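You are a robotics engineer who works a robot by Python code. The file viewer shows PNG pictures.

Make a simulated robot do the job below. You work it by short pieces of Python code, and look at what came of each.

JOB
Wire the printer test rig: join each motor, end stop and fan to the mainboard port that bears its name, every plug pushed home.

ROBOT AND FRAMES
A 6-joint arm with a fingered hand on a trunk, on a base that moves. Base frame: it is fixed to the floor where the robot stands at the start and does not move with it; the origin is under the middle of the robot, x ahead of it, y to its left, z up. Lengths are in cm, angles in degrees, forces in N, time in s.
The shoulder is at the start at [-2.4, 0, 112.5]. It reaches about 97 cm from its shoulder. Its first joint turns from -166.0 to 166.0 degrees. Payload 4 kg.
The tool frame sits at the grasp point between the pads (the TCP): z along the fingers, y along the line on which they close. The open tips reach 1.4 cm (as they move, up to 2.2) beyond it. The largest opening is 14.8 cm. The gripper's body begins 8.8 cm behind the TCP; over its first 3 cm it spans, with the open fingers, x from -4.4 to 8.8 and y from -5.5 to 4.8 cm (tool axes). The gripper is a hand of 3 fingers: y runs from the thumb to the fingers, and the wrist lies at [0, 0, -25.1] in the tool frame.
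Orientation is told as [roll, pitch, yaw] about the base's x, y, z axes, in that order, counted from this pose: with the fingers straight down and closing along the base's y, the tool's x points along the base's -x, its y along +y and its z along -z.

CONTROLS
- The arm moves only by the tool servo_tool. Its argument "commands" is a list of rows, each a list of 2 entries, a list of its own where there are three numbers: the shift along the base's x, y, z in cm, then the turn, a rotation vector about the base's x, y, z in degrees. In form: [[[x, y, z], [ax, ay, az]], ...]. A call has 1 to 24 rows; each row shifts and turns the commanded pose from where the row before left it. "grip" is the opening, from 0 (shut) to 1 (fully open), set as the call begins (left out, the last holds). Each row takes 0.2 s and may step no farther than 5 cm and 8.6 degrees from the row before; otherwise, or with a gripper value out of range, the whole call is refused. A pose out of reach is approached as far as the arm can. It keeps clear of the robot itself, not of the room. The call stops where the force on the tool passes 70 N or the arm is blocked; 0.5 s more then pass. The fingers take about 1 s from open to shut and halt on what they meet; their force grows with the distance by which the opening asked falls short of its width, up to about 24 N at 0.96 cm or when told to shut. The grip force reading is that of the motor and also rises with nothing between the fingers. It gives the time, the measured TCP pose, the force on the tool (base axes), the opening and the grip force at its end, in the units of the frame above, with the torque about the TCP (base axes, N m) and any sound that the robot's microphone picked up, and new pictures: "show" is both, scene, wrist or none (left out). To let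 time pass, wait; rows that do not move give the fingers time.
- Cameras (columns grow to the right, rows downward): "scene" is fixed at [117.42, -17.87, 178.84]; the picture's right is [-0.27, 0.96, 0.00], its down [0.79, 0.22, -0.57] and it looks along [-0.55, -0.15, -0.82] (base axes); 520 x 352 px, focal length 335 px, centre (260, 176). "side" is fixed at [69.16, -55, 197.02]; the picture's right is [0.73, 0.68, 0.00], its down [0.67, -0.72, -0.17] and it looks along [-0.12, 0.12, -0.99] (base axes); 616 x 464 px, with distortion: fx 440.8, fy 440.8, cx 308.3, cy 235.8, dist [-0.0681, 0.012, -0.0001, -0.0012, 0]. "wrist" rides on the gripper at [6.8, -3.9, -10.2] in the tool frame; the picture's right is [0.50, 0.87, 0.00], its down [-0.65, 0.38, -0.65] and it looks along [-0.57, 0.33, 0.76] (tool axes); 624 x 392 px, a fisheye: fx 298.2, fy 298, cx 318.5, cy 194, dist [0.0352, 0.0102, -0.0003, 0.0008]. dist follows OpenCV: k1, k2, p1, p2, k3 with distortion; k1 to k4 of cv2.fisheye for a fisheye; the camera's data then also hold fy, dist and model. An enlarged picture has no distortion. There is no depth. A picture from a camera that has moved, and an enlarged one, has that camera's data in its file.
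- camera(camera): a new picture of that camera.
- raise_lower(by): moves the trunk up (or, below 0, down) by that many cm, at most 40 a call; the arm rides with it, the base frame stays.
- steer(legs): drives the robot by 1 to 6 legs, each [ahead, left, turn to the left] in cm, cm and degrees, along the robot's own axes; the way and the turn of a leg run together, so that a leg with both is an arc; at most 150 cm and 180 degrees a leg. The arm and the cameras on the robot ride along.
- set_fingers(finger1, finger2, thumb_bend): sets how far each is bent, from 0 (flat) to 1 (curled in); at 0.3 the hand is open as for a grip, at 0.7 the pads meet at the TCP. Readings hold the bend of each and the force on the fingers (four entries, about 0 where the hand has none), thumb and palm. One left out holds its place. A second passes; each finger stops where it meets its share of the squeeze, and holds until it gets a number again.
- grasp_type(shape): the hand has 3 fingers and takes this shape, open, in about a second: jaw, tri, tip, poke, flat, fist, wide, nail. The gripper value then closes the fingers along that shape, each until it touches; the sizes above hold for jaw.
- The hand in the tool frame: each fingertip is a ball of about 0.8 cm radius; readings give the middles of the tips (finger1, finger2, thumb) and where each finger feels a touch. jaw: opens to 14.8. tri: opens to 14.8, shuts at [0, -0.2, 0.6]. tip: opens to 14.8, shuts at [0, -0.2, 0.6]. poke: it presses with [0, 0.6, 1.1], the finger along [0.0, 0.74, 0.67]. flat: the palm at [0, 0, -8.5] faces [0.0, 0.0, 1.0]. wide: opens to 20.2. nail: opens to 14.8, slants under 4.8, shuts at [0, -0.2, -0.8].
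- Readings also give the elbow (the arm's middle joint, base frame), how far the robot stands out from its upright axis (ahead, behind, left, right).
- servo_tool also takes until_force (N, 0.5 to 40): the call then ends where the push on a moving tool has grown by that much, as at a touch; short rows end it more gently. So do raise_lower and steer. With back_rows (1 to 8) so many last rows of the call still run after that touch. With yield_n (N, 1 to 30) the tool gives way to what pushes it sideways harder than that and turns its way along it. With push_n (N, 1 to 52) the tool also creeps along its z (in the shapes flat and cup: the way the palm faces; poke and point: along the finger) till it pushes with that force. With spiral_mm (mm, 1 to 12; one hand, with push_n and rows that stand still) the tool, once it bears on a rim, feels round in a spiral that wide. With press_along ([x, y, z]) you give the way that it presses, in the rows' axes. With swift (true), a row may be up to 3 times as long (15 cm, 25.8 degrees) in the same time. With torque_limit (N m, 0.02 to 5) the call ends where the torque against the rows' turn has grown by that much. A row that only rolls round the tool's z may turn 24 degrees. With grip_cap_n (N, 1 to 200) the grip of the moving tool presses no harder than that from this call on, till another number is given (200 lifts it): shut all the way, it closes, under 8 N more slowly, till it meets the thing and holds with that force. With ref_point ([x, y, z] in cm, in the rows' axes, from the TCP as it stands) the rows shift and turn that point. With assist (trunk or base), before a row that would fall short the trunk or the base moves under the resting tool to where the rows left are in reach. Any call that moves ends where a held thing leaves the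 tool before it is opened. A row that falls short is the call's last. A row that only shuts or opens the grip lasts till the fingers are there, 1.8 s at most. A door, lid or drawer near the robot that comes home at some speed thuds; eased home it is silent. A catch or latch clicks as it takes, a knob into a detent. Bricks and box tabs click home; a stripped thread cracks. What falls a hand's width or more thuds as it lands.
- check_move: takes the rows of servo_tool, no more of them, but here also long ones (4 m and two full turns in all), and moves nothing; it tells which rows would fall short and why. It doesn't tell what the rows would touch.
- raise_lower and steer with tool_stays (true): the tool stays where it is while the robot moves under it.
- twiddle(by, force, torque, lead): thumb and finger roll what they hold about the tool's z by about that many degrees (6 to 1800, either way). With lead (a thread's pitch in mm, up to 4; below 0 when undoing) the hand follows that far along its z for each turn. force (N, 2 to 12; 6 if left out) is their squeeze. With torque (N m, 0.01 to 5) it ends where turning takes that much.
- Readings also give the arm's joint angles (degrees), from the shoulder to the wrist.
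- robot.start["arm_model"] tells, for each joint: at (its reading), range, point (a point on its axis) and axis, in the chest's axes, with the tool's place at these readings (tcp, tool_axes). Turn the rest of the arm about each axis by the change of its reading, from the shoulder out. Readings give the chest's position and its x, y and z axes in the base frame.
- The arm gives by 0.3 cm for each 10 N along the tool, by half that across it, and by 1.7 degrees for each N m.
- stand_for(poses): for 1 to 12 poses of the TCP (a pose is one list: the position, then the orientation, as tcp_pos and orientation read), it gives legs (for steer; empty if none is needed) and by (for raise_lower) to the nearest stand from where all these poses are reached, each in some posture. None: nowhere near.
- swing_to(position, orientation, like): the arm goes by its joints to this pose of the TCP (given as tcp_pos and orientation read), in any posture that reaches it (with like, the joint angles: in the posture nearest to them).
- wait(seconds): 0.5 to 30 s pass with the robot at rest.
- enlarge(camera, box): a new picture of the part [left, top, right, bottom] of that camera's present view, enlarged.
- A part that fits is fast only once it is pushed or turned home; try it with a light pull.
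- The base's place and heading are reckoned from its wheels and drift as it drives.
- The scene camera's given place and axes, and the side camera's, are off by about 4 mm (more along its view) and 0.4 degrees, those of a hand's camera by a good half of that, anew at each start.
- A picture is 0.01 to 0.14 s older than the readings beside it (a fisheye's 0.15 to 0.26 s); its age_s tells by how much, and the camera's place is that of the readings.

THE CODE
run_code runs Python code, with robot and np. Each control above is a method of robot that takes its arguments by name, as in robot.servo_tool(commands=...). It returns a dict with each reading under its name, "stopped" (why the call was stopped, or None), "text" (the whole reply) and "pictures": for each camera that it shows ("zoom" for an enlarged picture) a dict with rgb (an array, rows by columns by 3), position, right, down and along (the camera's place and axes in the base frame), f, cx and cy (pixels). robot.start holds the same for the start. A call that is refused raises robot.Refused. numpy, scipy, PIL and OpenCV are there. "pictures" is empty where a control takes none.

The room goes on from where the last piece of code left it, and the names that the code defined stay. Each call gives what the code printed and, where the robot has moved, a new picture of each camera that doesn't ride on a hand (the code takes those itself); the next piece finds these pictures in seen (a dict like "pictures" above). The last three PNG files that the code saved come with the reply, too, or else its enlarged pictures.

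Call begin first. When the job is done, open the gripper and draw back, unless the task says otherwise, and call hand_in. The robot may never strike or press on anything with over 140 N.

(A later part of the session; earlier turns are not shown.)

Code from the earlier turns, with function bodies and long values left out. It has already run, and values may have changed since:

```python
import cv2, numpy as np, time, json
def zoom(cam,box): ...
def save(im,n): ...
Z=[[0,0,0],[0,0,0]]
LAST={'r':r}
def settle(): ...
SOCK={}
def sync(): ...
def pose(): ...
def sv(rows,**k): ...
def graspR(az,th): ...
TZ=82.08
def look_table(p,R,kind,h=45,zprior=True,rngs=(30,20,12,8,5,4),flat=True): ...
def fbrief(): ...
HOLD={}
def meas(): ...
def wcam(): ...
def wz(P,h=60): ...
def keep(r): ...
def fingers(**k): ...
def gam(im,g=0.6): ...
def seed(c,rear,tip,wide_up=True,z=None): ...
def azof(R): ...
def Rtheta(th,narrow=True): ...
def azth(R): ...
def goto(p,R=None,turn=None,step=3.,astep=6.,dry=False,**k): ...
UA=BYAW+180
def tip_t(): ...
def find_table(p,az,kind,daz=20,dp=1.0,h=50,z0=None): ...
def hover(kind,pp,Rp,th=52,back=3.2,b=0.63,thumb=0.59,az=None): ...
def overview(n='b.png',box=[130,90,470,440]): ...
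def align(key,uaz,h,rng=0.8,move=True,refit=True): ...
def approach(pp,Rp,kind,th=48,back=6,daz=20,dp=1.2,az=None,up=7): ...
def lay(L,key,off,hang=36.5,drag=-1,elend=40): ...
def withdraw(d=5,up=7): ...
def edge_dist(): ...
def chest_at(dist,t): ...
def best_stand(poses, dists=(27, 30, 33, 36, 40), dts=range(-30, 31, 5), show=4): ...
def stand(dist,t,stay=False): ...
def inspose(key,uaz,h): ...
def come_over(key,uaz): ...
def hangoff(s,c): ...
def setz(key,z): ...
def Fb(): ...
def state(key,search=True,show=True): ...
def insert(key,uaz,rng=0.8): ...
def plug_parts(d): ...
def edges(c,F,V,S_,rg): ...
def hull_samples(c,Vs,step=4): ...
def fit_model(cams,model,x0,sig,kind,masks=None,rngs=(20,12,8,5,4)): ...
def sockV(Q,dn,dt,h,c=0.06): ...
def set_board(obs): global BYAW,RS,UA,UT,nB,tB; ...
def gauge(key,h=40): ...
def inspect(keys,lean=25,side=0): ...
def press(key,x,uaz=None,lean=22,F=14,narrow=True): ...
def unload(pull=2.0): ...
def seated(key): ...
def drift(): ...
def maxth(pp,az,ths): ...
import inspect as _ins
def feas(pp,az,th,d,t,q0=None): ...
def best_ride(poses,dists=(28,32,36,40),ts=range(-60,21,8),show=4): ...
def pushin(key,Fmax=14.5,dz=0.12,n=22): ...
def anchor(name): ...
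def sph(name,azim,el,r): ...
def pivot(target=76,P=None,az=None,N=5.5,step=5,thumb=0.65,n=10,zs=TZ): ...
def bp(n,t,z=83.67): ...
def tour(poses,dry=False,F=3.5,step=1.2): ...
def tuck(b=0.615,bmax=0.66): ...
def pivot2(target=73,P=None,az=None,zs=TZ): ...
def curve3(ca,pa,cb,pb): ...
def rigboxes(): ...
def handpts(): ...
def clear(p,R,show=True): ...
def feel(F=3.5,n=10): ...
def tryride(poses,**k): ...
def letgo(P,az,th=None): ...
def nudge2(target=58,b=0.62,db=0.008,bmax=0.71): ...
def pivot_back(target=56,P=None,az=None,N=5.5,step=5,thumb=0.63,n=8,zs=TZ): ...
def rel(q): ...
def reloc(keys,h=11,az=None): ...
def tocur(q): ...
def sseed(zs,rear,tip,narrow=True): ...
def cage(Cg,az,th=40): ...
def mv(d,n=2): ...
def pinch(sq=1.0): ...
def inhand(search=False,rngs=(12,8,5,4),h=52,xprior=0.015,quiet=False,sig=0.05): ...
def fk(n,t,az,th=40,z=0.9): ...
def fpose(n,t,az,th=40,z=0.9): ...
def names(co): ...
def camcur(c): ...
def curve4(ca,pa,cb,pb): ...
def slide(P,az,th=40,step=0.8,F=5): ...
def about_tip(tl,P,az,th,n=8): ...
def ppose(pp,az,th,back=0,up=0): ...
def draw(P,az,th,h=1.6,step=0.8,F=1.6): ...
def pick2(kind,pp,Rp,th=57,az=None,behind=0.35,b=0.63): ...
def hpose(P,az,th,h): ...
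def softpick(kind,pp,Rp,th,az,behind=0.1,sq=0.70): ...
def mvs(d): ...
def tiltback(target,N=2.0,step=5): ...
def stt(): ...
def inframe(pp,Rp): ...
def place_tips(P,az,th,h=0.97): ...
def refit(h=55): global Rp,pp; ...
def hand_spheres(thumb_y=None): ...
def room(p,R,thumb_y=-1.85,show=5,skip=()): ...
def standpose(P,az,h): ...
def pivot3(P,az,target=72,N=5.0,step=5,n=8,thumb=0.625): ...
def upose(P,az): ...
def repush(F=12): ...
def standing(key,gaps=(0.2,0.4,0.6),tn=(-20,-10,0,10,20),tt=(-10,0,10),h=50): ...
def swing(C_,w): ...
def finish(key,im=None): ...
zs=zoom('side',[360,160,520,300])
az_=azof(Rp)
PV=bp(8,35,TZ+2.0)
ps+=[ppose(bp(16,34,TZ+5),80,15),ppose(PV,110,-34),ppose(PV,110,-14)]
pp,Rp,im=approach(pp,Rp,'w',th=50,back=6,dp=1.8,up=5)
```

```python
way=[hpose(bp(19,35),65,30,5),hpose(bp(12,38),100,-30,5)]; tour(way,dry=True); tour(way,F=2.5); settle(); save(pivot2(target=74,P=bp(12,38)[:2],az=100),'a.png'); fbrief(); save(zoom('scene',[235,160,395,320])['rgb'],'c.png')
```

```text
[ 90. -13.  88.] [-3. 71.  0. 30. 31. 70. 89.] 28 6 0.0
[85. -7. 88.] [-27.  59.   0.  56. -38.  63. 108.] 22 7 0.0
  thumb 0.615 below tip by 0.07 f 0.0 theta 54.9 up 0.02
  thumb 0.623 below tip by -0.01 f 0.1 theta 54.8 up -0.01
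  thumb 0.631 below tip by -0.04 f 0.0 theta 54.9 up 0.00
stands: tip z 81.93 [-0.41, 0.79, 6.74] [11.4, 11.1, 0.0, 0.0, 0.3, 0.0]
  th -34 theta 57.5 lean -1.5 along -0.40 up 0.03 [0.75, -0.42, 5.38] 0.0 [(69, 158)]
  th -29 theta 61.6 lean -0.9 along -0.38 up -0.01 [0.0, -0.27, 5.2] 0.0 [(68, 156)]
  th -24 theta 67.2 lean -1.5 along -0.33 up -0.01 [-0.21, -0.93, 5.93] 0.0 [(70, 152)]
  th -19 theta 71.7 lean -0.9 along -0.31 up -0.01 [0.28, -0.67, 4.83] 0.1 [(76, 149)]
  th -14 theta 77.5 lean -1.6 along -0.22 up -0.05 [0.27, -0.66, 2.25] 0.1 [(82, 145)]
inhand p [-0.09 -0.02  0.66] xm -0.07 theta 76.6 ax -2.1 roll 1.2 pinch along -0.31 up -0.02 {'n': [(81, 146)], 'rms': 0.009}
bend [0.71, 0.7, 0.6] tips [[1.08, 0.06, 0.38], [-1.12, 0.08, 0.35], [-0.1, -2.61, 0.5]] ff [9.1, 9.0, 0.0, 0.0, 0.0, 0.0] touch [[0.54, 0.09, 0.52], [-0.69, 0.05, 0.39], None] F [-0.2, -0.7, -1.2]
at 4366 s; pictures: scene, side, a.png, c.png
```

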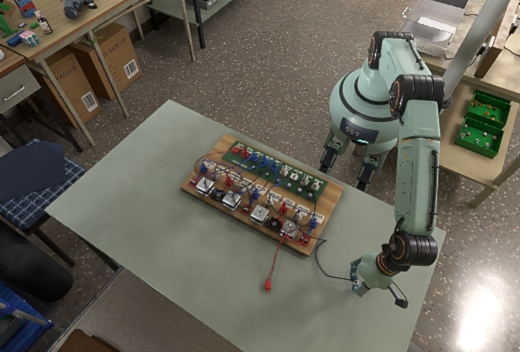

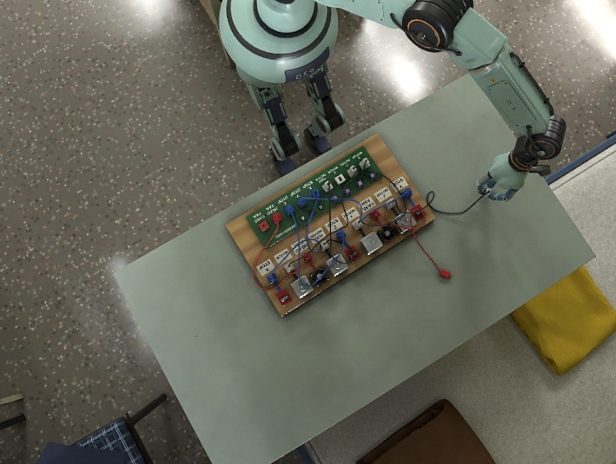

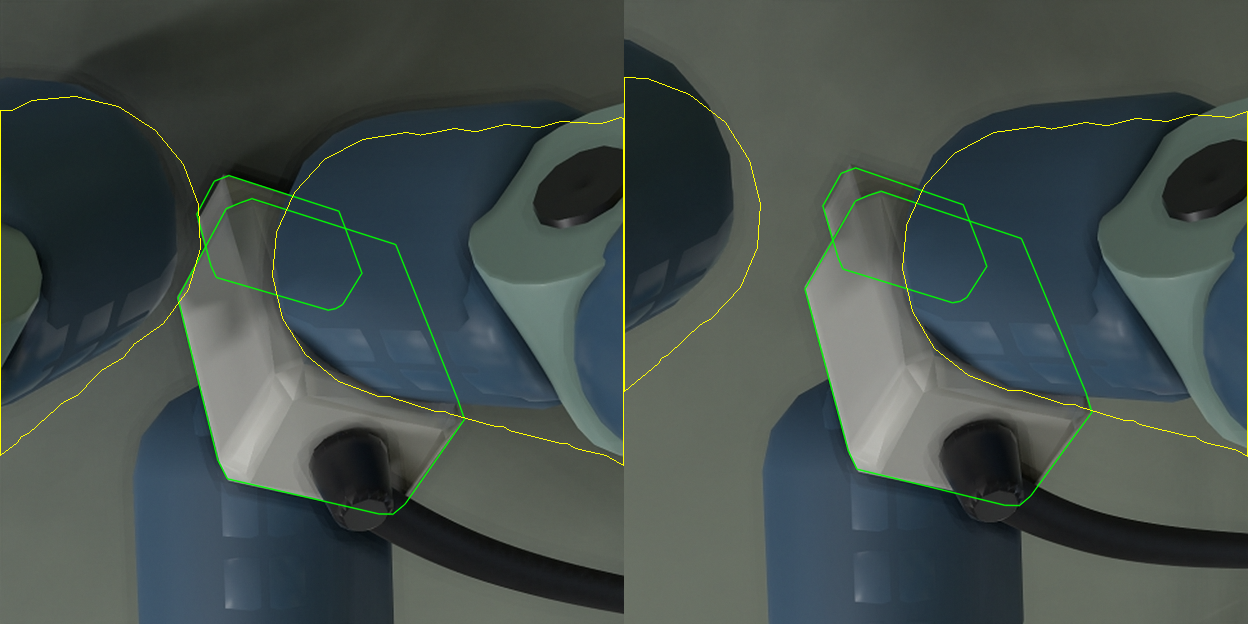

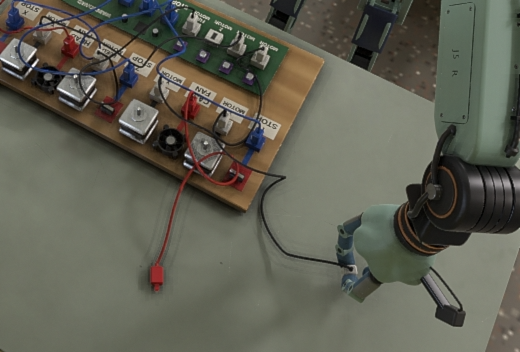

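```python
way=[upose(sph('ZM',58,22,26),110),upose(sph('ZM',80,45,24),130),upose(sph('ZM',130,60,21),150)]
tour(way[:2],dry=True); tour(way[:2],F=2.5); stand(37,-6,True); sync(); tour(way[2:],dry=True); tour(way[2:],F=2.5); settle(); save(inhand(),'a.png'); fbrief(); save(zoom('scene',[220,110,380,300])['rgb'],'c.png'); overview('b.png',[300,130,490,300])
```

```text
[79. -4. 98.] [-25.  38.   0.  76. -19.  56.  87.] 57 5 0.0
[ 70.  -8. 106.] [-20.  16.   0. 101. -16.  48.  63.] 46 6 0.0
base [8.93, -9.36, -18.8] None
stand [36.4 -6.5]
[ 60. -17. 107.] [-12.  14.   0. 101.  -7.  45.  29.] 46 8 0.0
inhand p [-0.11 -0.01  0.71] xm -0.10 theta 75.5 ax -1.9 roll 1.9 pinch along -0.36 up 0.01 {'n': [(94, 147)], 'rms': 0.01}
bend [0.71, 0.7, 0.6] tips [[1.08, 0.06, 0.38], [-1.12, 0.08, 0.35], [-0.01, -2.67, 0.65]] ff [8.9, 9.0, 0.0, 0.1, 0.0, 0.0] touch [[0.47, 0.14, 0.56], [-0.66, 0.09, 0.37], None] F [0.7, 0.4, 0.2]
at 4387 s; pictures: scene, side, a.png, c.png, b.png
```

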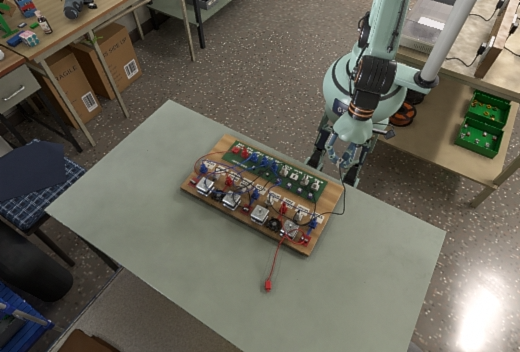

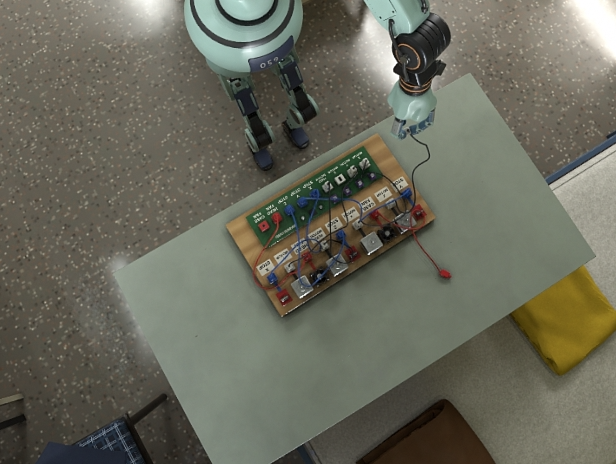

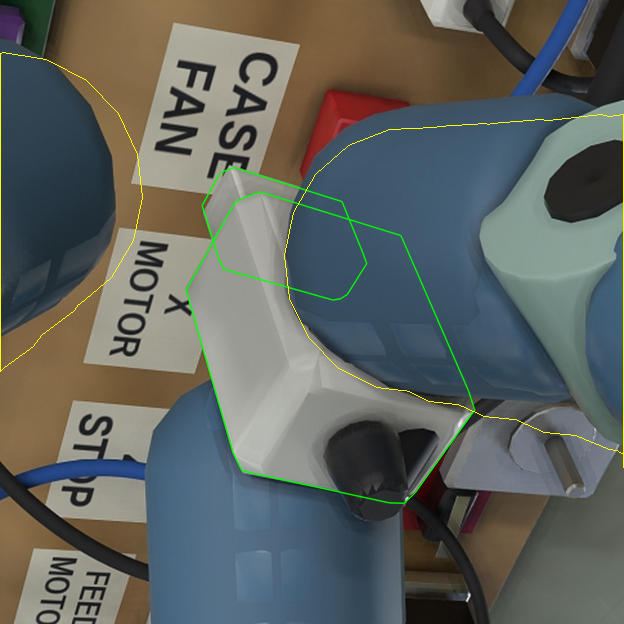

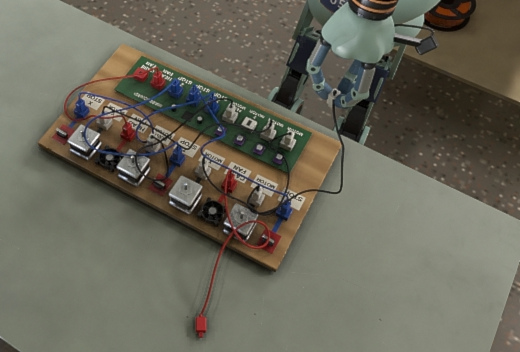

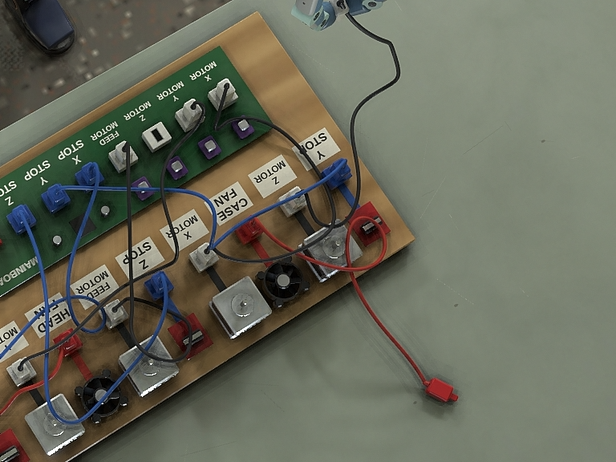

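```python
tour([upose(sph('ZM',185,45,20),UA)],F=2.5); come_over('mZM',UA); im=align('mZM',UA,4,rng=1.7); save(im,'a.png'); save(gam(wz(SOCK['mZM'],130)['rgb'],0.8),'c.png'); save(zoom('scene',[260,140,360,250])['rgb'],'b.png')
```

```text
(np.float64(46.33426088578557), 40, 8.5, 46, 6, [22.0, 36.0, 0.0, 101.0, 24.0, 25.0, -41.0])
(np.float64(45.81181008187087), 36, 13.5, 44, 6, [29.0, 36.0, 0.0, 103.0, 29.0, 25.0, -53.0])
(np.float64(45.81032288621521), 40, 13.5, 52, 6, [27.0, 39.0, 0.0, 95.0, 24.0, 29.0, -46.0])
(np.float64(45.11462070659947), 36, 18.5, 50, 6, [34.0, 39.0, 0.0, 97.0, 28.0, 30.0, -56.0])
base [9.28, 6.31, -19.0] None
stand [40.4  8.6]
t 4399.0 p [52.06, -28.37, 94.04] o [14.5, 2.0, -109.6] F [-0.2, 0.2, 1.0] T [0.01, 0.0, 0.02] w 1.36 ff 9.2 q [22.8, 29.5, 0.0, 100.0, 19.2, 32.1, -36.6]   []
descent ends [ 22.21  36.76   0.   100.62  23.89  24.58 -41.58] margin 46 jump 1 err 0.001
inhand p [-0.1  -0.02  0.72] xm -0.09 theta 72.2 ax -2.1 roll 2.8 pinch along -0.34 up 0.07 {'n': [(96, 149)], 'rms': 0.009}
slot [ 52.16 -28.54  85.8 ] 0.98 moved [-0.16 -0.14] tip-slot n,t,z [-0.03  0.07  5.5 ] axis [-0.05  0.02 -1.  ]
at 4400 s; pictures: scene, side, a.png, c.png, b.png
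```

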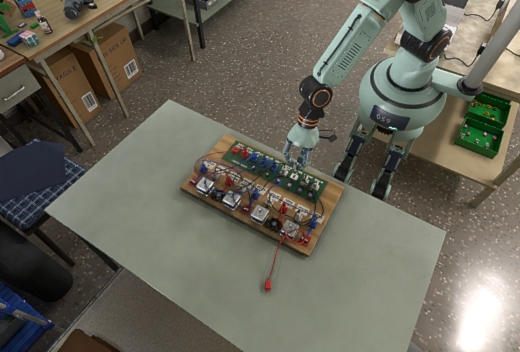

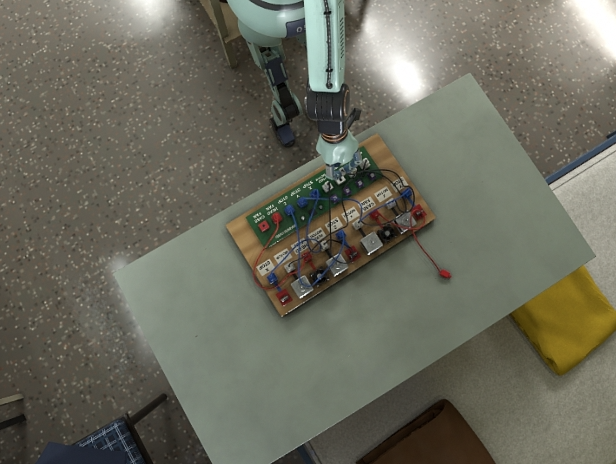

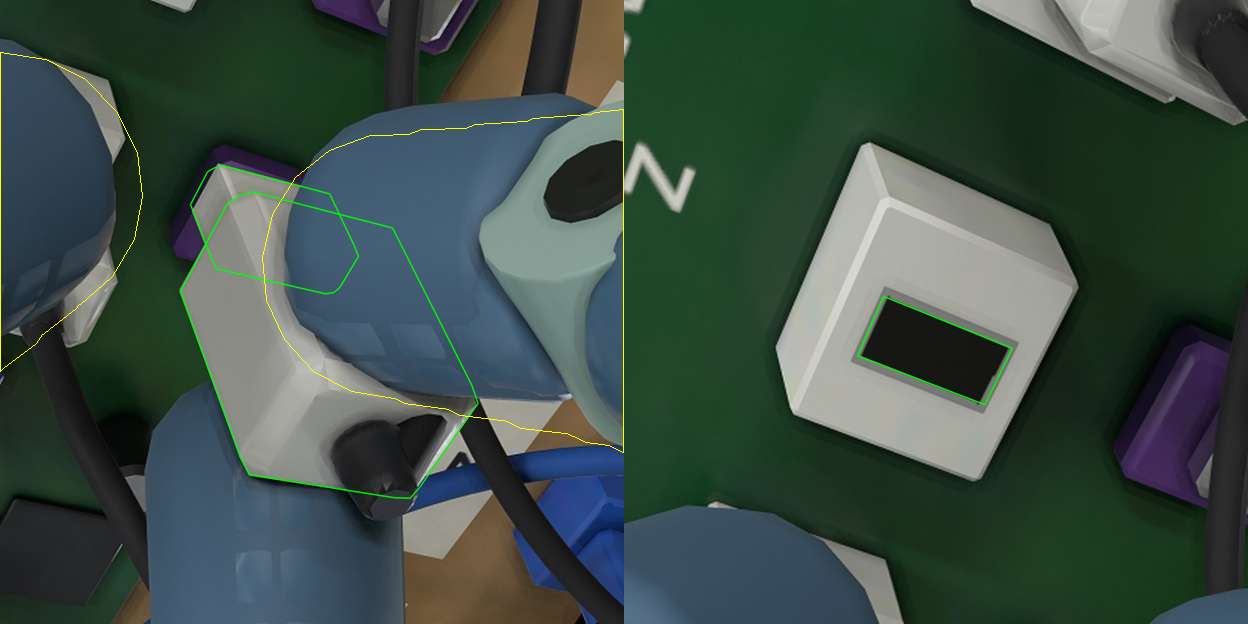

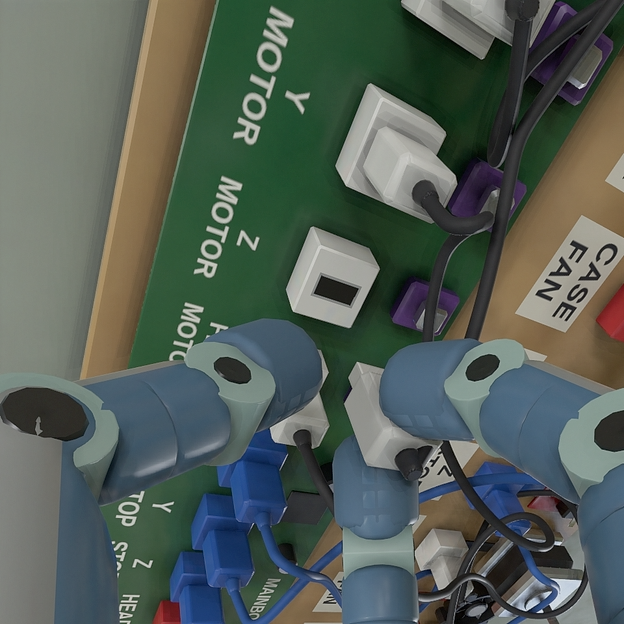

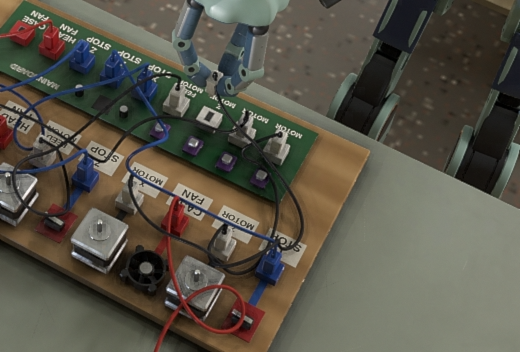

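```python
fingers(thumb_bend=0.607); sv([Z]);sv([Z]);sv([Z])
im=align('mZM',UA,2.4); print(Fb()); fbrief()
im2=align('mZM',UA,1.0); print(Fb()); fbrief()
save(cv2.resize(np.vstack([im,im2]),None,fx=0.8,fy=0.8,interpolation=cv2.INTER_AREA),'a.png')
```

```text
inhand p [-0.11 -0.01  0.73] xm -0.11 theta 71.8 ax -1.8 roll 2.3 pinch along -0.35 up 0.09 {'n': [(95, 148)], 'rms': 0.011}
slot [ 52.18 -28.52  85.8 ] 0.98 moved [0.02 0.02] tip-slot n,t,z [ 0.05 -0.05  3.97] axis [-0.01  0.   -1.  ]
[ 0.03  0.15 -0.12]
bend [0.71, 0.7, 0.6] tips [[0.95, -0.05, 0.39], [-1.12, 0.08, 0.35], [-0.01, -2.67, 0.65]] ff [9.0, 9.1, 0.1, 0.0, 0.0, 0.0] touch [[0.51, 0.08, 0.48], [-0.7, 0.09, 0.28], None] F [0.9, 0.1, -0.3]
inhand p [-0.12 -0.01  0.74] xm -0.11 theta 72.0 ax -1.8 roll 2.5 pinch along -0.36 up 0.09 {'n': [(96, 149)], 'rms': 0.009}
slot [ 52.19 -28.52  85.8 ] 0.97 moved [ 0.01 -0.  ] tip-slot n,t,z [ 0.01 -0.04  2.38] axis [ 0.  0. -1.]
[ 0.3   0.13 -0.29]
bend [0.71, 0.7, 0.6] tips [[0.95, -0.05, 0.39], [-1.12, 0.08, 0.35], [-0.01, -2.67, 0.65]] ff [8.9, 9.1, 0.1, 0.1, 0.0, 0.0] touch [[0.57, 0.11, 0.53], [-0.72, 0.05, 0.42], None] F [1.1, -0.2, -0.1]
at 4405 s; pictures: scene, side, a.png
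```

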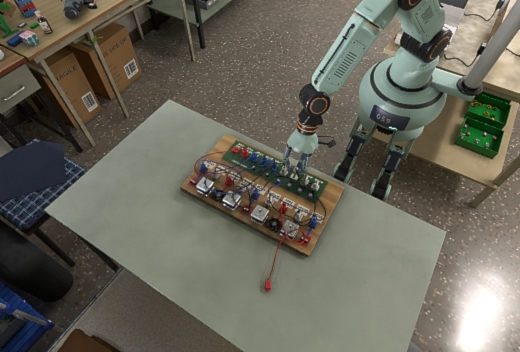

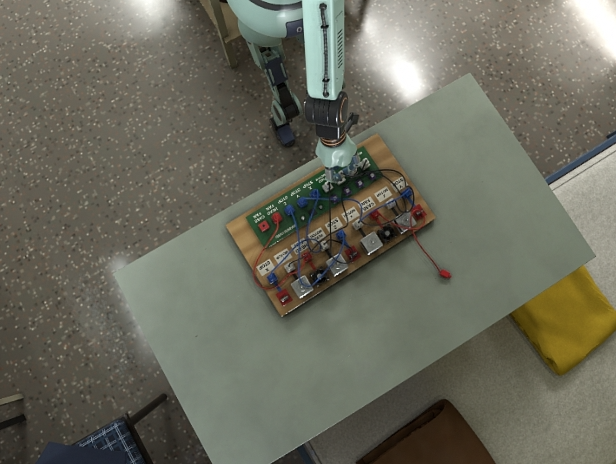

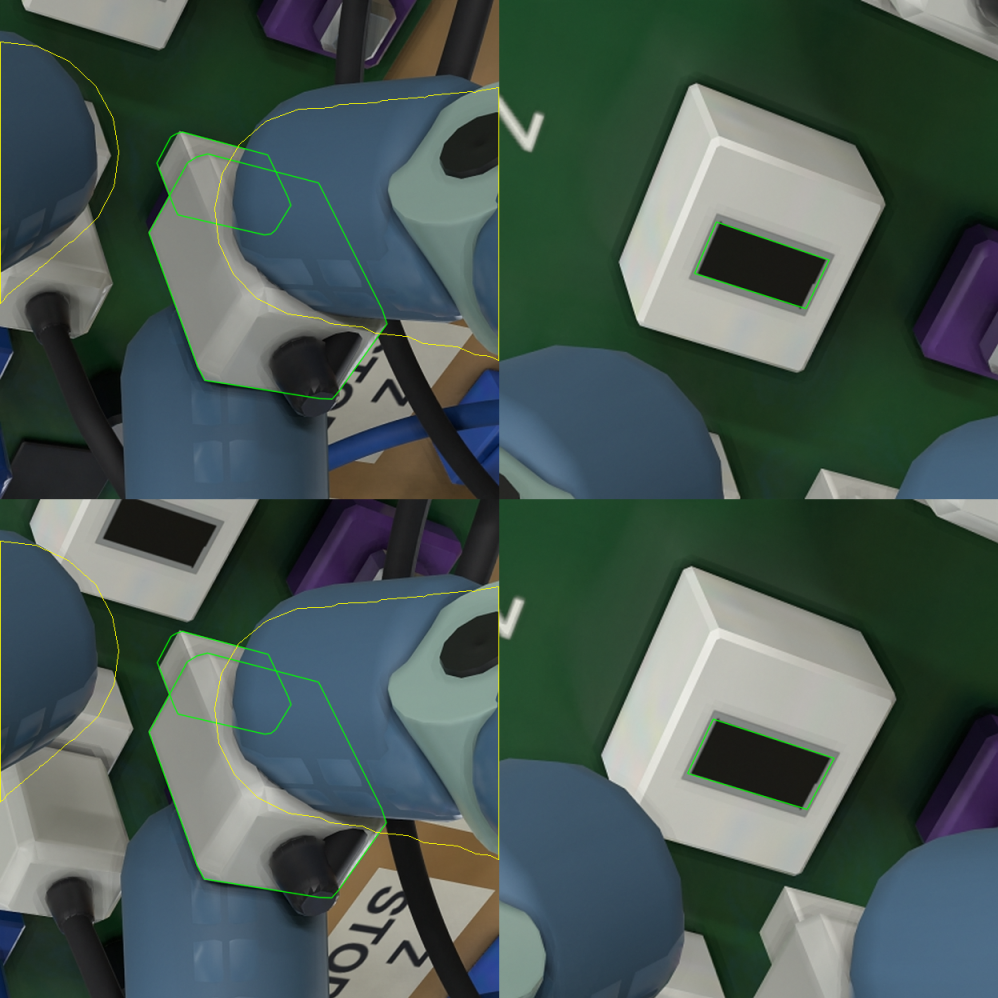

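```python
im=align('mZM',UA,0.3); print(Fb()); fbrief()
im2,tilt,e=state('mZM')
save(cv2.resize(np.hstack([im,im2]),None,fx=0.8,fy=0.8,interpolation=cv2.INTER_AREA),'a.png')
```

```text
inhand p [-0.11 -0.02  0.72] xm -0.10 theta 71.5 ax -1.6 roll 2.1 pinch along -0.35 up 0.08 {'n': [(92, 148)], 'rms': 0.009}
slot [ 52.24 -28.53  85.8 ] 0.96 moved [ 0.05 -0.01] tip-slot n,t,z [-0.04  0.05  0.99] axis [-0.01  0.01 -1.  ]
[0.17 0.18 0.23]
bend [0.71, 0.7, 0.6] tips [[0.95, -0.05, 0.39], [-1.12, 0.08, 0.35], [-0.01, -2.67, 0.65]] ff [9.0, 9.0, 0.1, 0.0, 0.0, 0.1] touch [[0.55, 0.05, 0.48], [-0.7, 0.1, 0.46], None] F [0.1, -0.3, -0.1]
  tilt n,t [-1.  0.] tip [-0.04 -0.01  0.36] pinch along -0.33 up 0.08 F [0.17 0.18 0.23] [(90, 149)]
at 4406 s; pictures: scene, side, a.png
```

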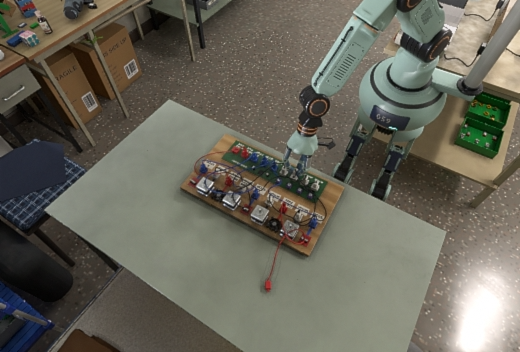

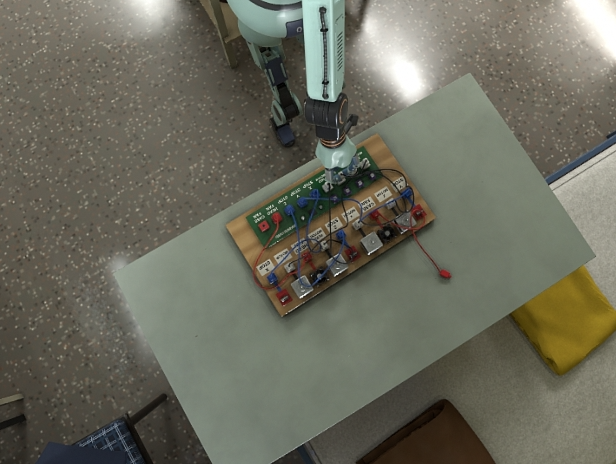

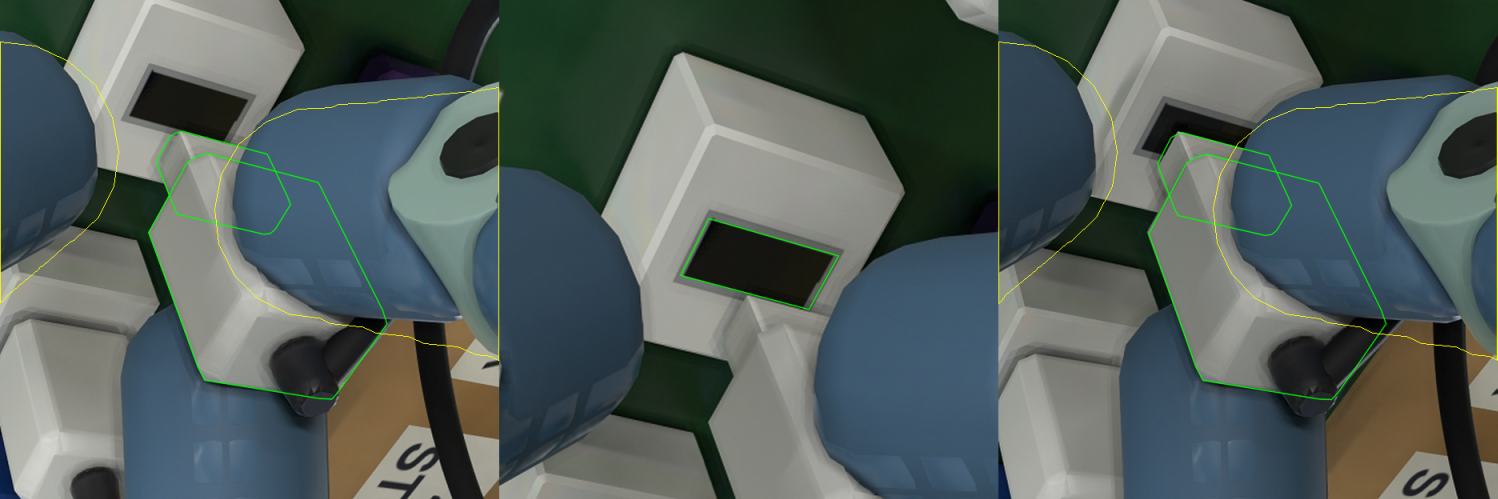

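```python
finish('mZM'); fbrief()
```

```text
0.35:-0.2(0.5,0.2) 0.15:0.3(-0.0,0.2) -0.02:0.0(-0.1,0.2) -0.18:1.0(0.4,-0.7) -0.34:2.1(0.3,-0.2) -0.39:4.1(0.9,0.2) -0.24:4.2(0.6,0.6) -0.29:6.3(1.2,-0.7)[-2,3 d-0.25] -0.34:8.7(0.8,-0.5)[-2,3 d-0.30] -0.34:9.4(1.9,-0.7)[-2,3 d-0.30] -0.48:8.4(0.3,0.1)[-7,7 d-0.35] -0.43:10.1(0.4,0.7)[-7,7 d-0.39] -0.65:7.8(-0.8,-0.5)[-7,9 d-0.56] -0.63:8.4(-0.9,-1.0)['heard: snap'] -0.67:9.3(-0.6,-0.2) -0.71:11.2(-1.2,-0.2) -0.76:13.6(-0.9,-0.4) -0.98:14.9(-1.2,-0.3)
mZM gap 0.07 tilt -1.3 1.2 shift [-0.12  0.   -0.18] [(323, 357)] 0.008
seated mZM 17
bend [0.63, 0.63, 0.6] tips [[1.9, 1.0, 0.64], [-1.92, 1.03, 0.67], [-0.01, -2.67, 0.65]] ff [0.1, 0.1, 0.0, 0.0, 0.0, 0.1] touch None F [-0.6, 0.5, -0.9]
at 4428 s; pictures: scene, side, a.png
```

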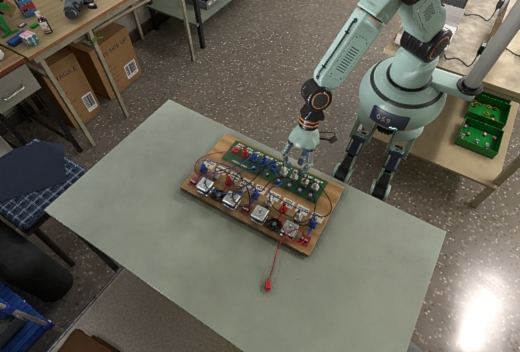

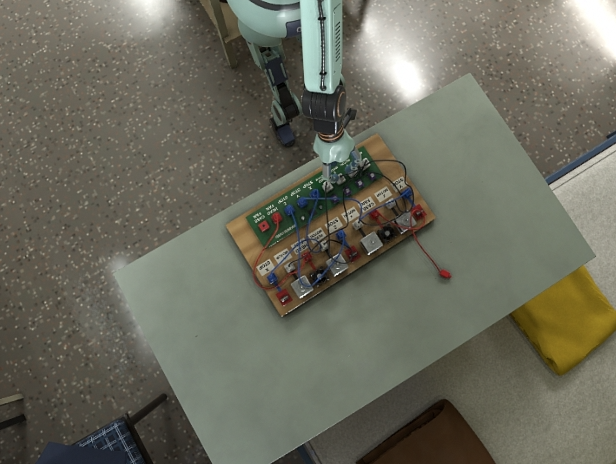

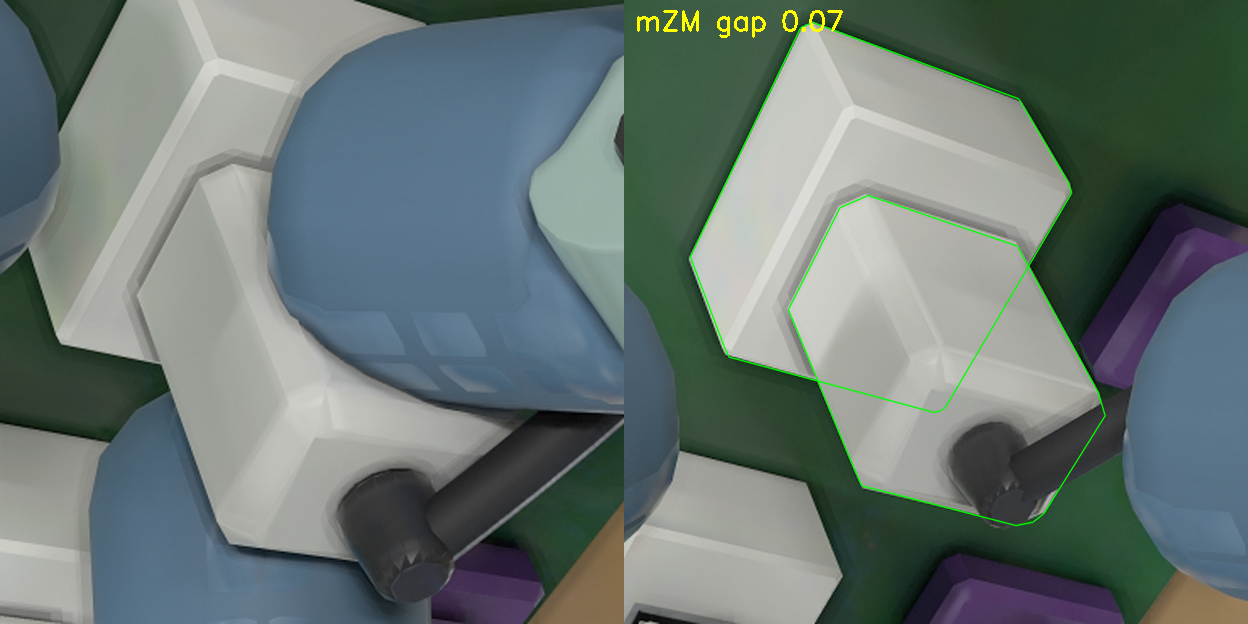

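```python
fingers(thumb_bend=0.58); withdraw(); print(Fb())
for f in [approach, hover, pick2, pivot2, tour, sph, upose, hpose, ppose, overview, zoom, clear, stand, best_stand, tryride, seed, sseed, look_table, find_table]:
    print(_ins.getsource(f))
```

```text
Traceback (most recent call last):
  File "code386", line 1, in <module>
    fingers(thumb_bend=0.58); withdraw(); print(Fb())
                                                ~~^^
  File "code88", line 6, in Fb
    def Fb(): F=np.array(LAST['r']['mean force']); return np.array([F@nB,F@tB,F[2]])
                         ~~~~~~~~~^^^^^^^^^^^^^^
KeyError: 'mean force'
at 4434 s; pictures: scene, side
```

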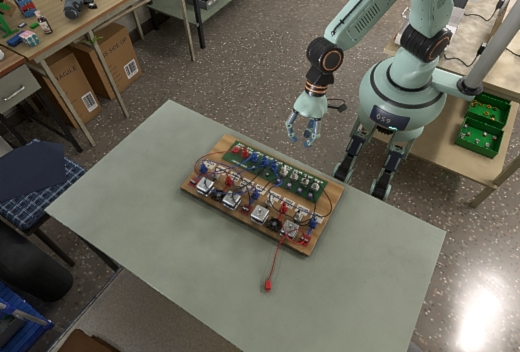

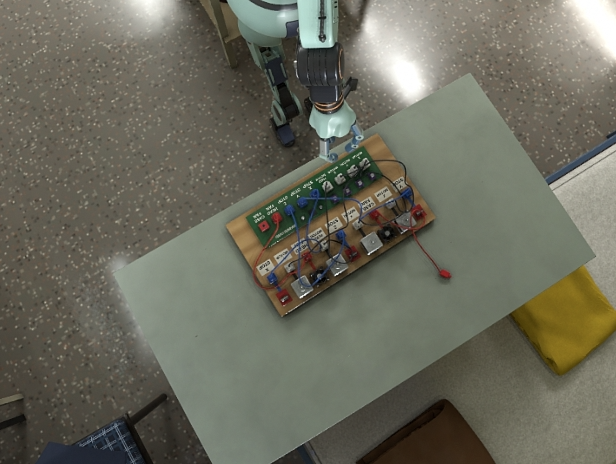

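```python
zs=zoom('side',[360,170,470,290]); save(zs['rgb'],'a.png')
zc=zoom('scene',[250,190,340,300]); save(zc['rgb'],'b.png')
overview('c.png',[215,120,465,330])
print(zs['rgb'].shape)
```

```text
(462, 616, 3)
at 4434 s; pictures: a.png, b.png, c.png
```

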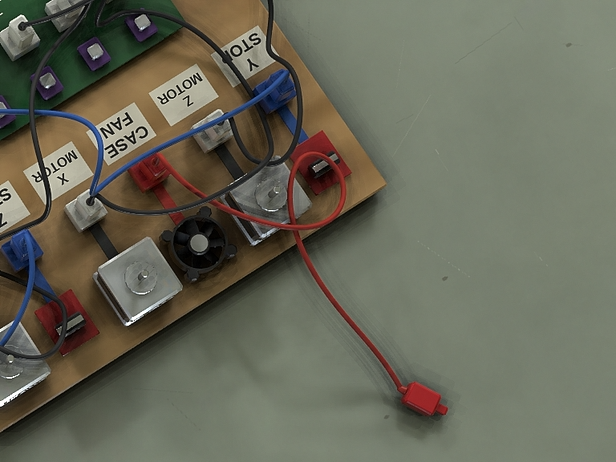

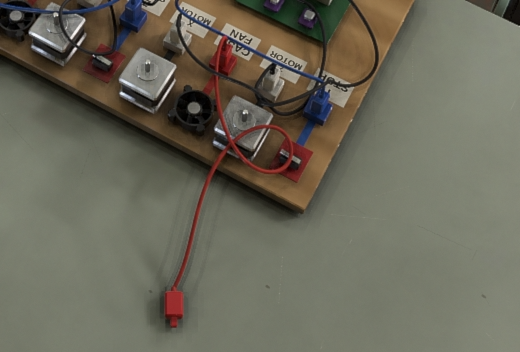

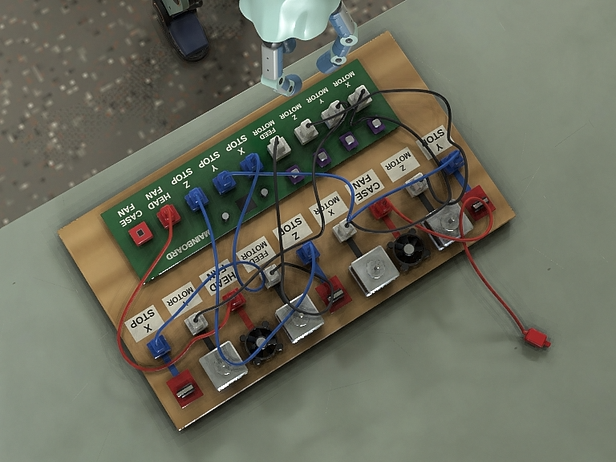

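```python
pp,Rp=sseed(zs,(405,393),(448,412),narrow=False)
print(azof(Rp), LAST['r']['joint angles'], edge_dist())
```

```text
p [ 88.98 -29.79  82.68] az 15.6 el 0.0 roll -90.0 [22.9 17.8]
15.598181000820178 [25.2, 17.6, 0.0, 105.3, 20.5, 35.6, -38.5] (40.41796, 8.60597)
at 4434 s; pictures: none, as the robot has not moved
```

```python
az0=azof(Rp)
HOLD.update(kind='r',p=np.array([0,0.0,0.75]),R=Rtheta(55,False),theta=55)
def pivpose(n,t,az,th,h=0): 
    R=graspR(az,th); return (bp(n,t,TZ+h)-R@tip_t(),R)
poses=[ppose(pp,az0,40,6,7),ppose(pp,az0,50,6),ppose(pp,az0,55),ppose(pp,az0,55,0,5)]
tryride(poses,dists=(27.5,28,30),ts=range(-12,9,3))
for q in poses: clear(*q)
for P,az in [((15,29),110),((15,29),90),((16,24),120)]:
    print(P,az); tryride(poses+[pivpose(*P,az,-35,3),pivpose(*P,az,-35),pivpose(*P,az,-12)],dists=(28,),ts=range(-12,9,3))
```

```text
(np.float64(44.6), 30, 8.6, 32, 22, [20.0, 59.0, 0.0, 67.0, 77.0, 42.0, 67.0], [18.0, 63.0, 0.0, 60.0, 81.0, 43.0, 67.0])
(np.float64(44.5), 28, 8.6, 35, 22, [21.0, 56.0, 0.0, 73.0, 81.0, 42.0, 61.0], [19.0, 60.0, 0.0, 67.0, 85.0, 43.0, 62.0])
(np.float64(44.5), 30, 6, 34, 22, [18.0, 57.0, 0.0, 70.0, 80.0, 40.0, 64.0], [16.0, 61.0, 0.0, 63.0, 84.0, 41.0, 65.0])
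(np.float64(44.4), 27.5, 8.6, 36, 21, [21.0, 56.0, 0.0, 74.0, 81.0, 42.0, 60.0], [19.0, 59.0, 0.0, 68.0, 86.0, 43.0, 60.0])
[(9.4, 'shaftdZM', [-4.7, 2.3, -4.3]), (9.6, 'motordZM', [-4.7, 2.3, -4.3])]
[(3.0, 'motordZM', [-4.2, 2.1, -6.5]), (3.2, 'motordZM', [-3.2, 2.2, -8.8])]
[(2.0, 'motordZM', [-3.2, 2.2, -13.6]), (2.6, 'shaftdXM', [0, 0, -21])]
[(5.8, 'motordZM', [-3.2, 2.2, -11.2]), (5.8, 'shaftdZM', [-3.2, 2.2, -13.6])]
(15, 29) 110
(np.float64(40.1), 28, 0, 22, 25, [13.0, 52.0, 0.0, 82.0, 91.0, 36.0, 55.0], [-12.0, 59.0, 0.0, 55.0, -15.0, 54.0, 72.0])
(np.float64(39.3), 28, 3, 20, 23, [16.0, 54.0, 0.0, 79.0, 87.0, 38.0, 57.0], [-10.0, 58.0, 0.0, 57.0, -15.0, 52.0, 69.0])
(np.float64(38.9), 28, -3, 21, 26, [11.0, 52.0, 0.0, 84.0, 95.0, 34.0, 52.0], [-15.0, 60.0, 0.0, 53.0, -16.0, 56.0, 74.0])
(np.float64(35.1), 28, 6, 16, 22, [19.0, 55.0, 0.0, 76.0, 84.0, 40.0, 59.0], [-7.0, 58.0, 0.0, 58.0, -14.0, 51.0, 67.0])
(15, 29) 90
(np.float64(42.2), 28, 3, 23, 24, [16.0, 54.0, 0.0, 79.0, 87.0, 38.0, 57.0], [-10.0, 62.0, 0.0, 50.0, -15.0, 60.0, 89.0])
(np.float64(41.4), 28, 6, 22, 22, [19.0, 55.0, 0.0, 76.0, 84.0, 40.0, 59.0], [-8.0, 61.0, 0.0, 52.0, -15.0, 59.0, 86.0])
(np.float64(40.1), 28, 0, 22, 25, [13.0, 52.0, 0.0, 82.0, 91.0, 36.0, 55.0], [-13.0, 63.0, 0.0, 48.0, -15.0, 62.0, 91.0])
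(np.float64(38.5), 28, 8.6, 19, 22, [21.0, 56.0, 0.0, 73.0, 81.0, 42.0, 61.0], [-6.0, 60.0, 0.0, 52.0, -15.0, 58.0, 84.0])
(16, 24) 120
none
at 4434 s; pictures: none, as the robot has not moved
```

```python
goto(pose()[0]+[0,0,5],until_force=4)
stand(28,2); sync(); print(pose()[0], rel(pose()[0]))
pp,Rp,im=approach(pp,Rp,'r',th=48,dp=1.8,up=7)
save(np.hstack([im,cv2.resize(wcam()['rgb'],(993,624))]),'a.png'); print(rel(pp))
```

```text
base [19.65, -3.24, -19.2] None
stand [27.8  2.3]
[ 59.59 -37.59 107.2 ] [-2.7  1.4]
t 4448.1 p [84.83, -31.17, 86.66] o [-48.1, 0.3, 105.4] F [-1.1, 0.4, -0.5] T [0.01, -0.01, 0.04] w 3.73 ff 0.0 q [14.8, 54.0, 0.0, 78.7, 85.6, 35.8, 58.9]   []
found p [ 88.97 -30.66  82.63] az 11.6 el -0.7 roll 89.3 {'n': [(160, 169)], 'rms': 0.007}
[23.1 17. ]
at 4448 s; pictures: scene, side, a.png
```

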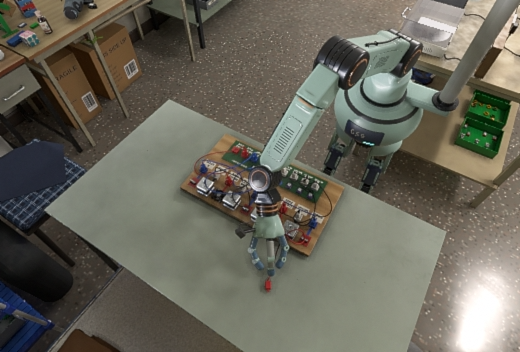

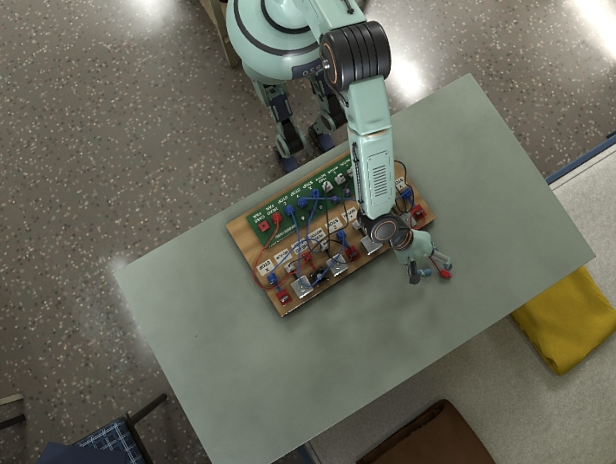

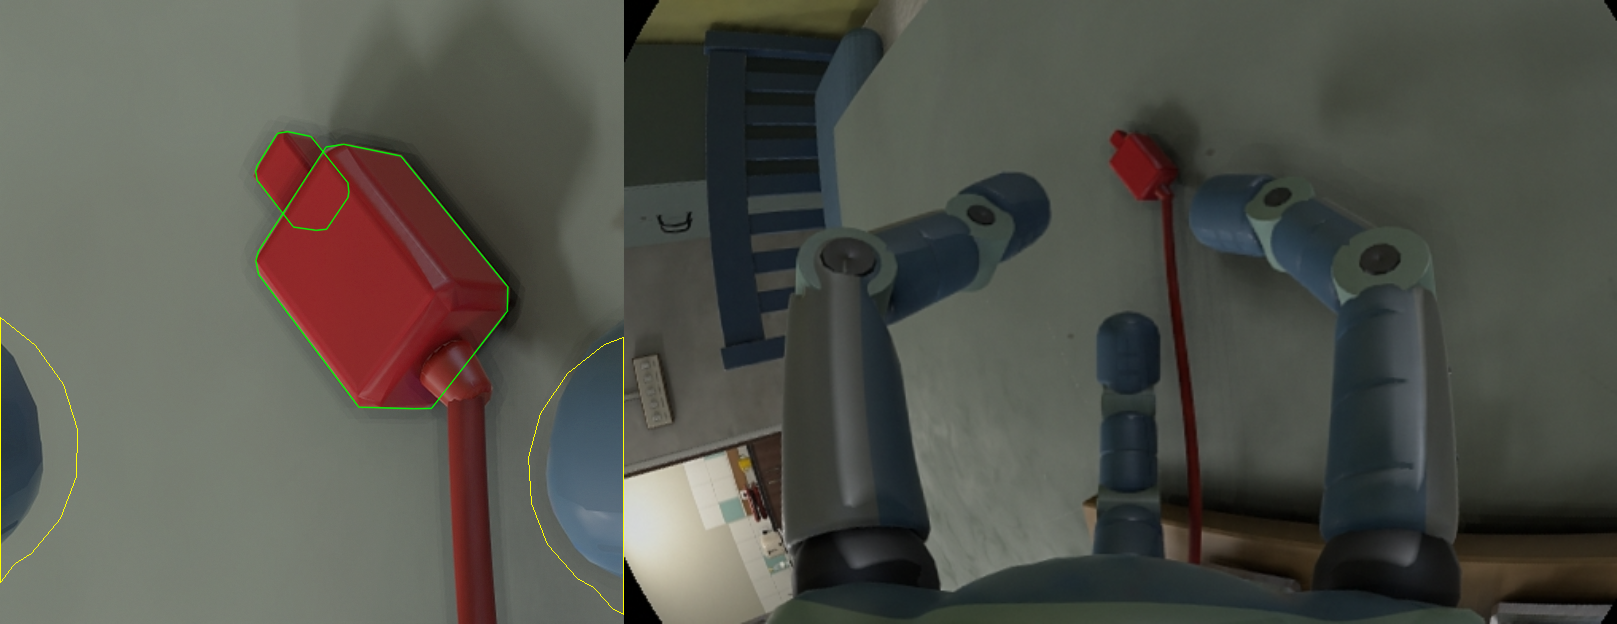

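```python
clear(*ppose(pp,azof(Rp),54))
pick2('r',pp,Rp,th=54,behind=0.45)
```

```text
[(2.2, 'motordZM', [-3.2, 2.2, -13.6]), (2.9, 'motordXM', [0, 0, -17])]
plug p [ 89.   -30.73  82.69] az 11.6 el -0.7 roll 89.3 {'n': [(120, 158)], 'rms': 0.007}
down: tips z [82.99 82.92] F [-0.37, -0.02, -0.43] touch None 
plug p [ 88.92 -30.79  82.6 ] az 12.3 el -2.0 roll 86.9 {'n': [(130, 156)], 'rms': 0.008}
correct along -0.08 side 0.02
feel 82.78:0.7 82.76:1.8 82.79:3.8 82.79:5.2 82.85:5.3 82.92:6.1 82.76:7.7 [4.3, 5.4] [[2.13, 1.65, 1.12], [-1.79, 1.61, 1.03], None]
before squeeze [82.8  82.72] [-1.26, 0.99, 7.7]
inhand p [0.07 0.12 0.94] xm 0.08 theta 52.6 ax 0.5 roll 0.4 pinch along -0.44 up 0.14 {'n': [(98, 156)], 'rms': 0.009}
bend [0.67, 0.68, 0.59] tips [[1.36, 0.35, 0.48], [-1.41, 0.2, 0.54], [0.03, -2.8, 0.51]] ff [9.0, 9.0, 0.0, 0.1, 0.0, 0.0] touch [[0.94, 0.19, 0.5], [-0.69, 0.18, 0.55], None] F [0.1, -0.4, -0.2]
at 4465 s; pictures: scene, side, a.png
```

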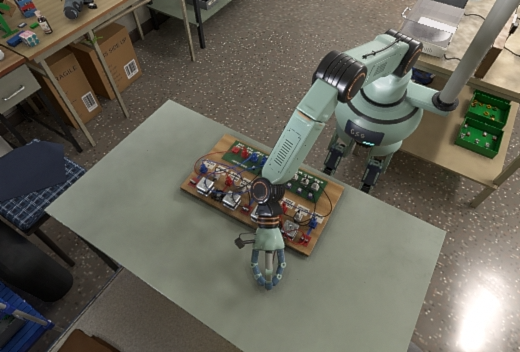

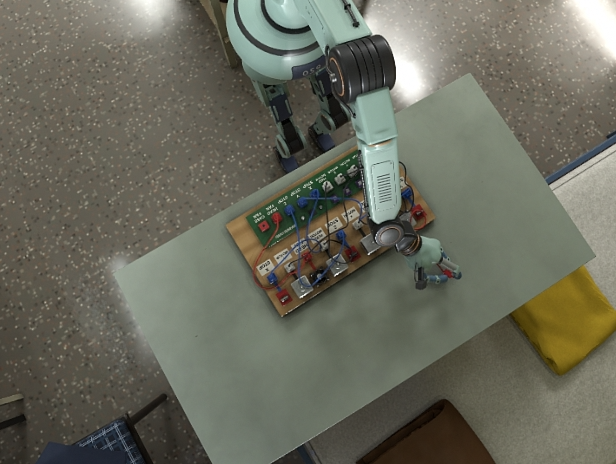

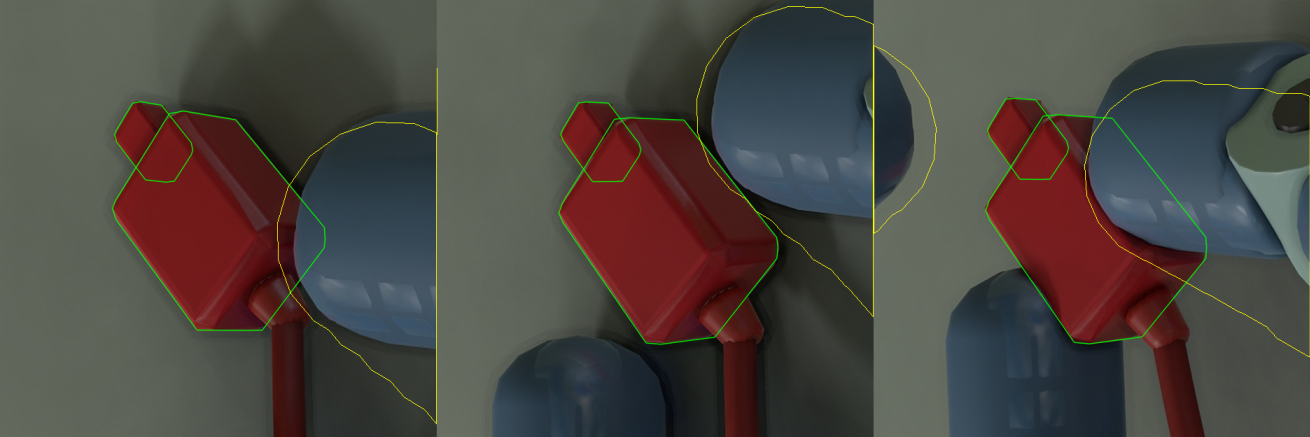

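```python
P=bp(17,27.5,TZ)
ps=[hpose(meas()[0]+meas()[1]@HOLD['p'],azth(pose()[1])[0],50,6),hpose(bp(20.5,22,TZ),45,15,7),hpose(P,80,-35,6)]
tour(ps+[pivpose(17,27.5,80,-37),pivpose(17,27.5,80,-14)],dry=True)
for q in ps: clear(*q)
tour(ps,F=2.5); settle(); print(Fb()); im=inhand(True); save(np.hstack([im,cv2.resize(wcam()['rgb'],(993,624))]),'a.png'); overview('b.png',[300,140,520,305])
```

```text
[ 89. -31.  89.] [12. 55.  0. 74. 86. 33. 65.] 62 7 0.0
[ 88. -25.  90.] [  3.  67.   0.  30.  15.  70. 108.] 28 13 0.0
[ 86. -18.  89.] [-18.  73.   0.  27. -37.  82. 107.] -17 51 0.041
[ 86. -18.  85.] [-19.  81.   0.  17. -39.  84. 107.] 15 7 0.002
[ 86. -19.  85.] [-11.  69.   0.  34. -16.  70.  97.] 24 9 0.0
[(6.6, 'motordZM', [-3.2, 2.2, -8.8]), (6.6, 'motordZM', [0, 3.6, -11.2])]
[(8.2, 'motordZM', [-4.7, 2.3, -4.3]), (8.8, 'wood', [-2.0, 0.7, 0.6])]
[(6.2, 'wood', [-2.0, 0.7, 0.6]), (7.4, 'devdYS', [-2.0, 0.7, 0.6])]
[ 86. -18.  89.] [-18.  73.   0.  27. -37.  82. 107.] -17 51 0.041
Traceback (most recent call last):
  File "code394", line 5, in <module>
    tour(ps,F=2.5); settle(); print(Fb()); im=inhand(True); save(np.hstack([im,cv2.resize(wcam()['rgb'],(993,624))]),'a.png'); overview('b.png',[300,140,520,305])
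    ~~~~^^^^^^^^^^
  File "code146", line 29, in tour
    if not dry and (m<2 or e>0.01): raise Halt('tour')
                                    ^^^^^^^^^^^^^^^^^^
Halt: tour
at 4465 s; pictures: none, as the robot has not moved
```

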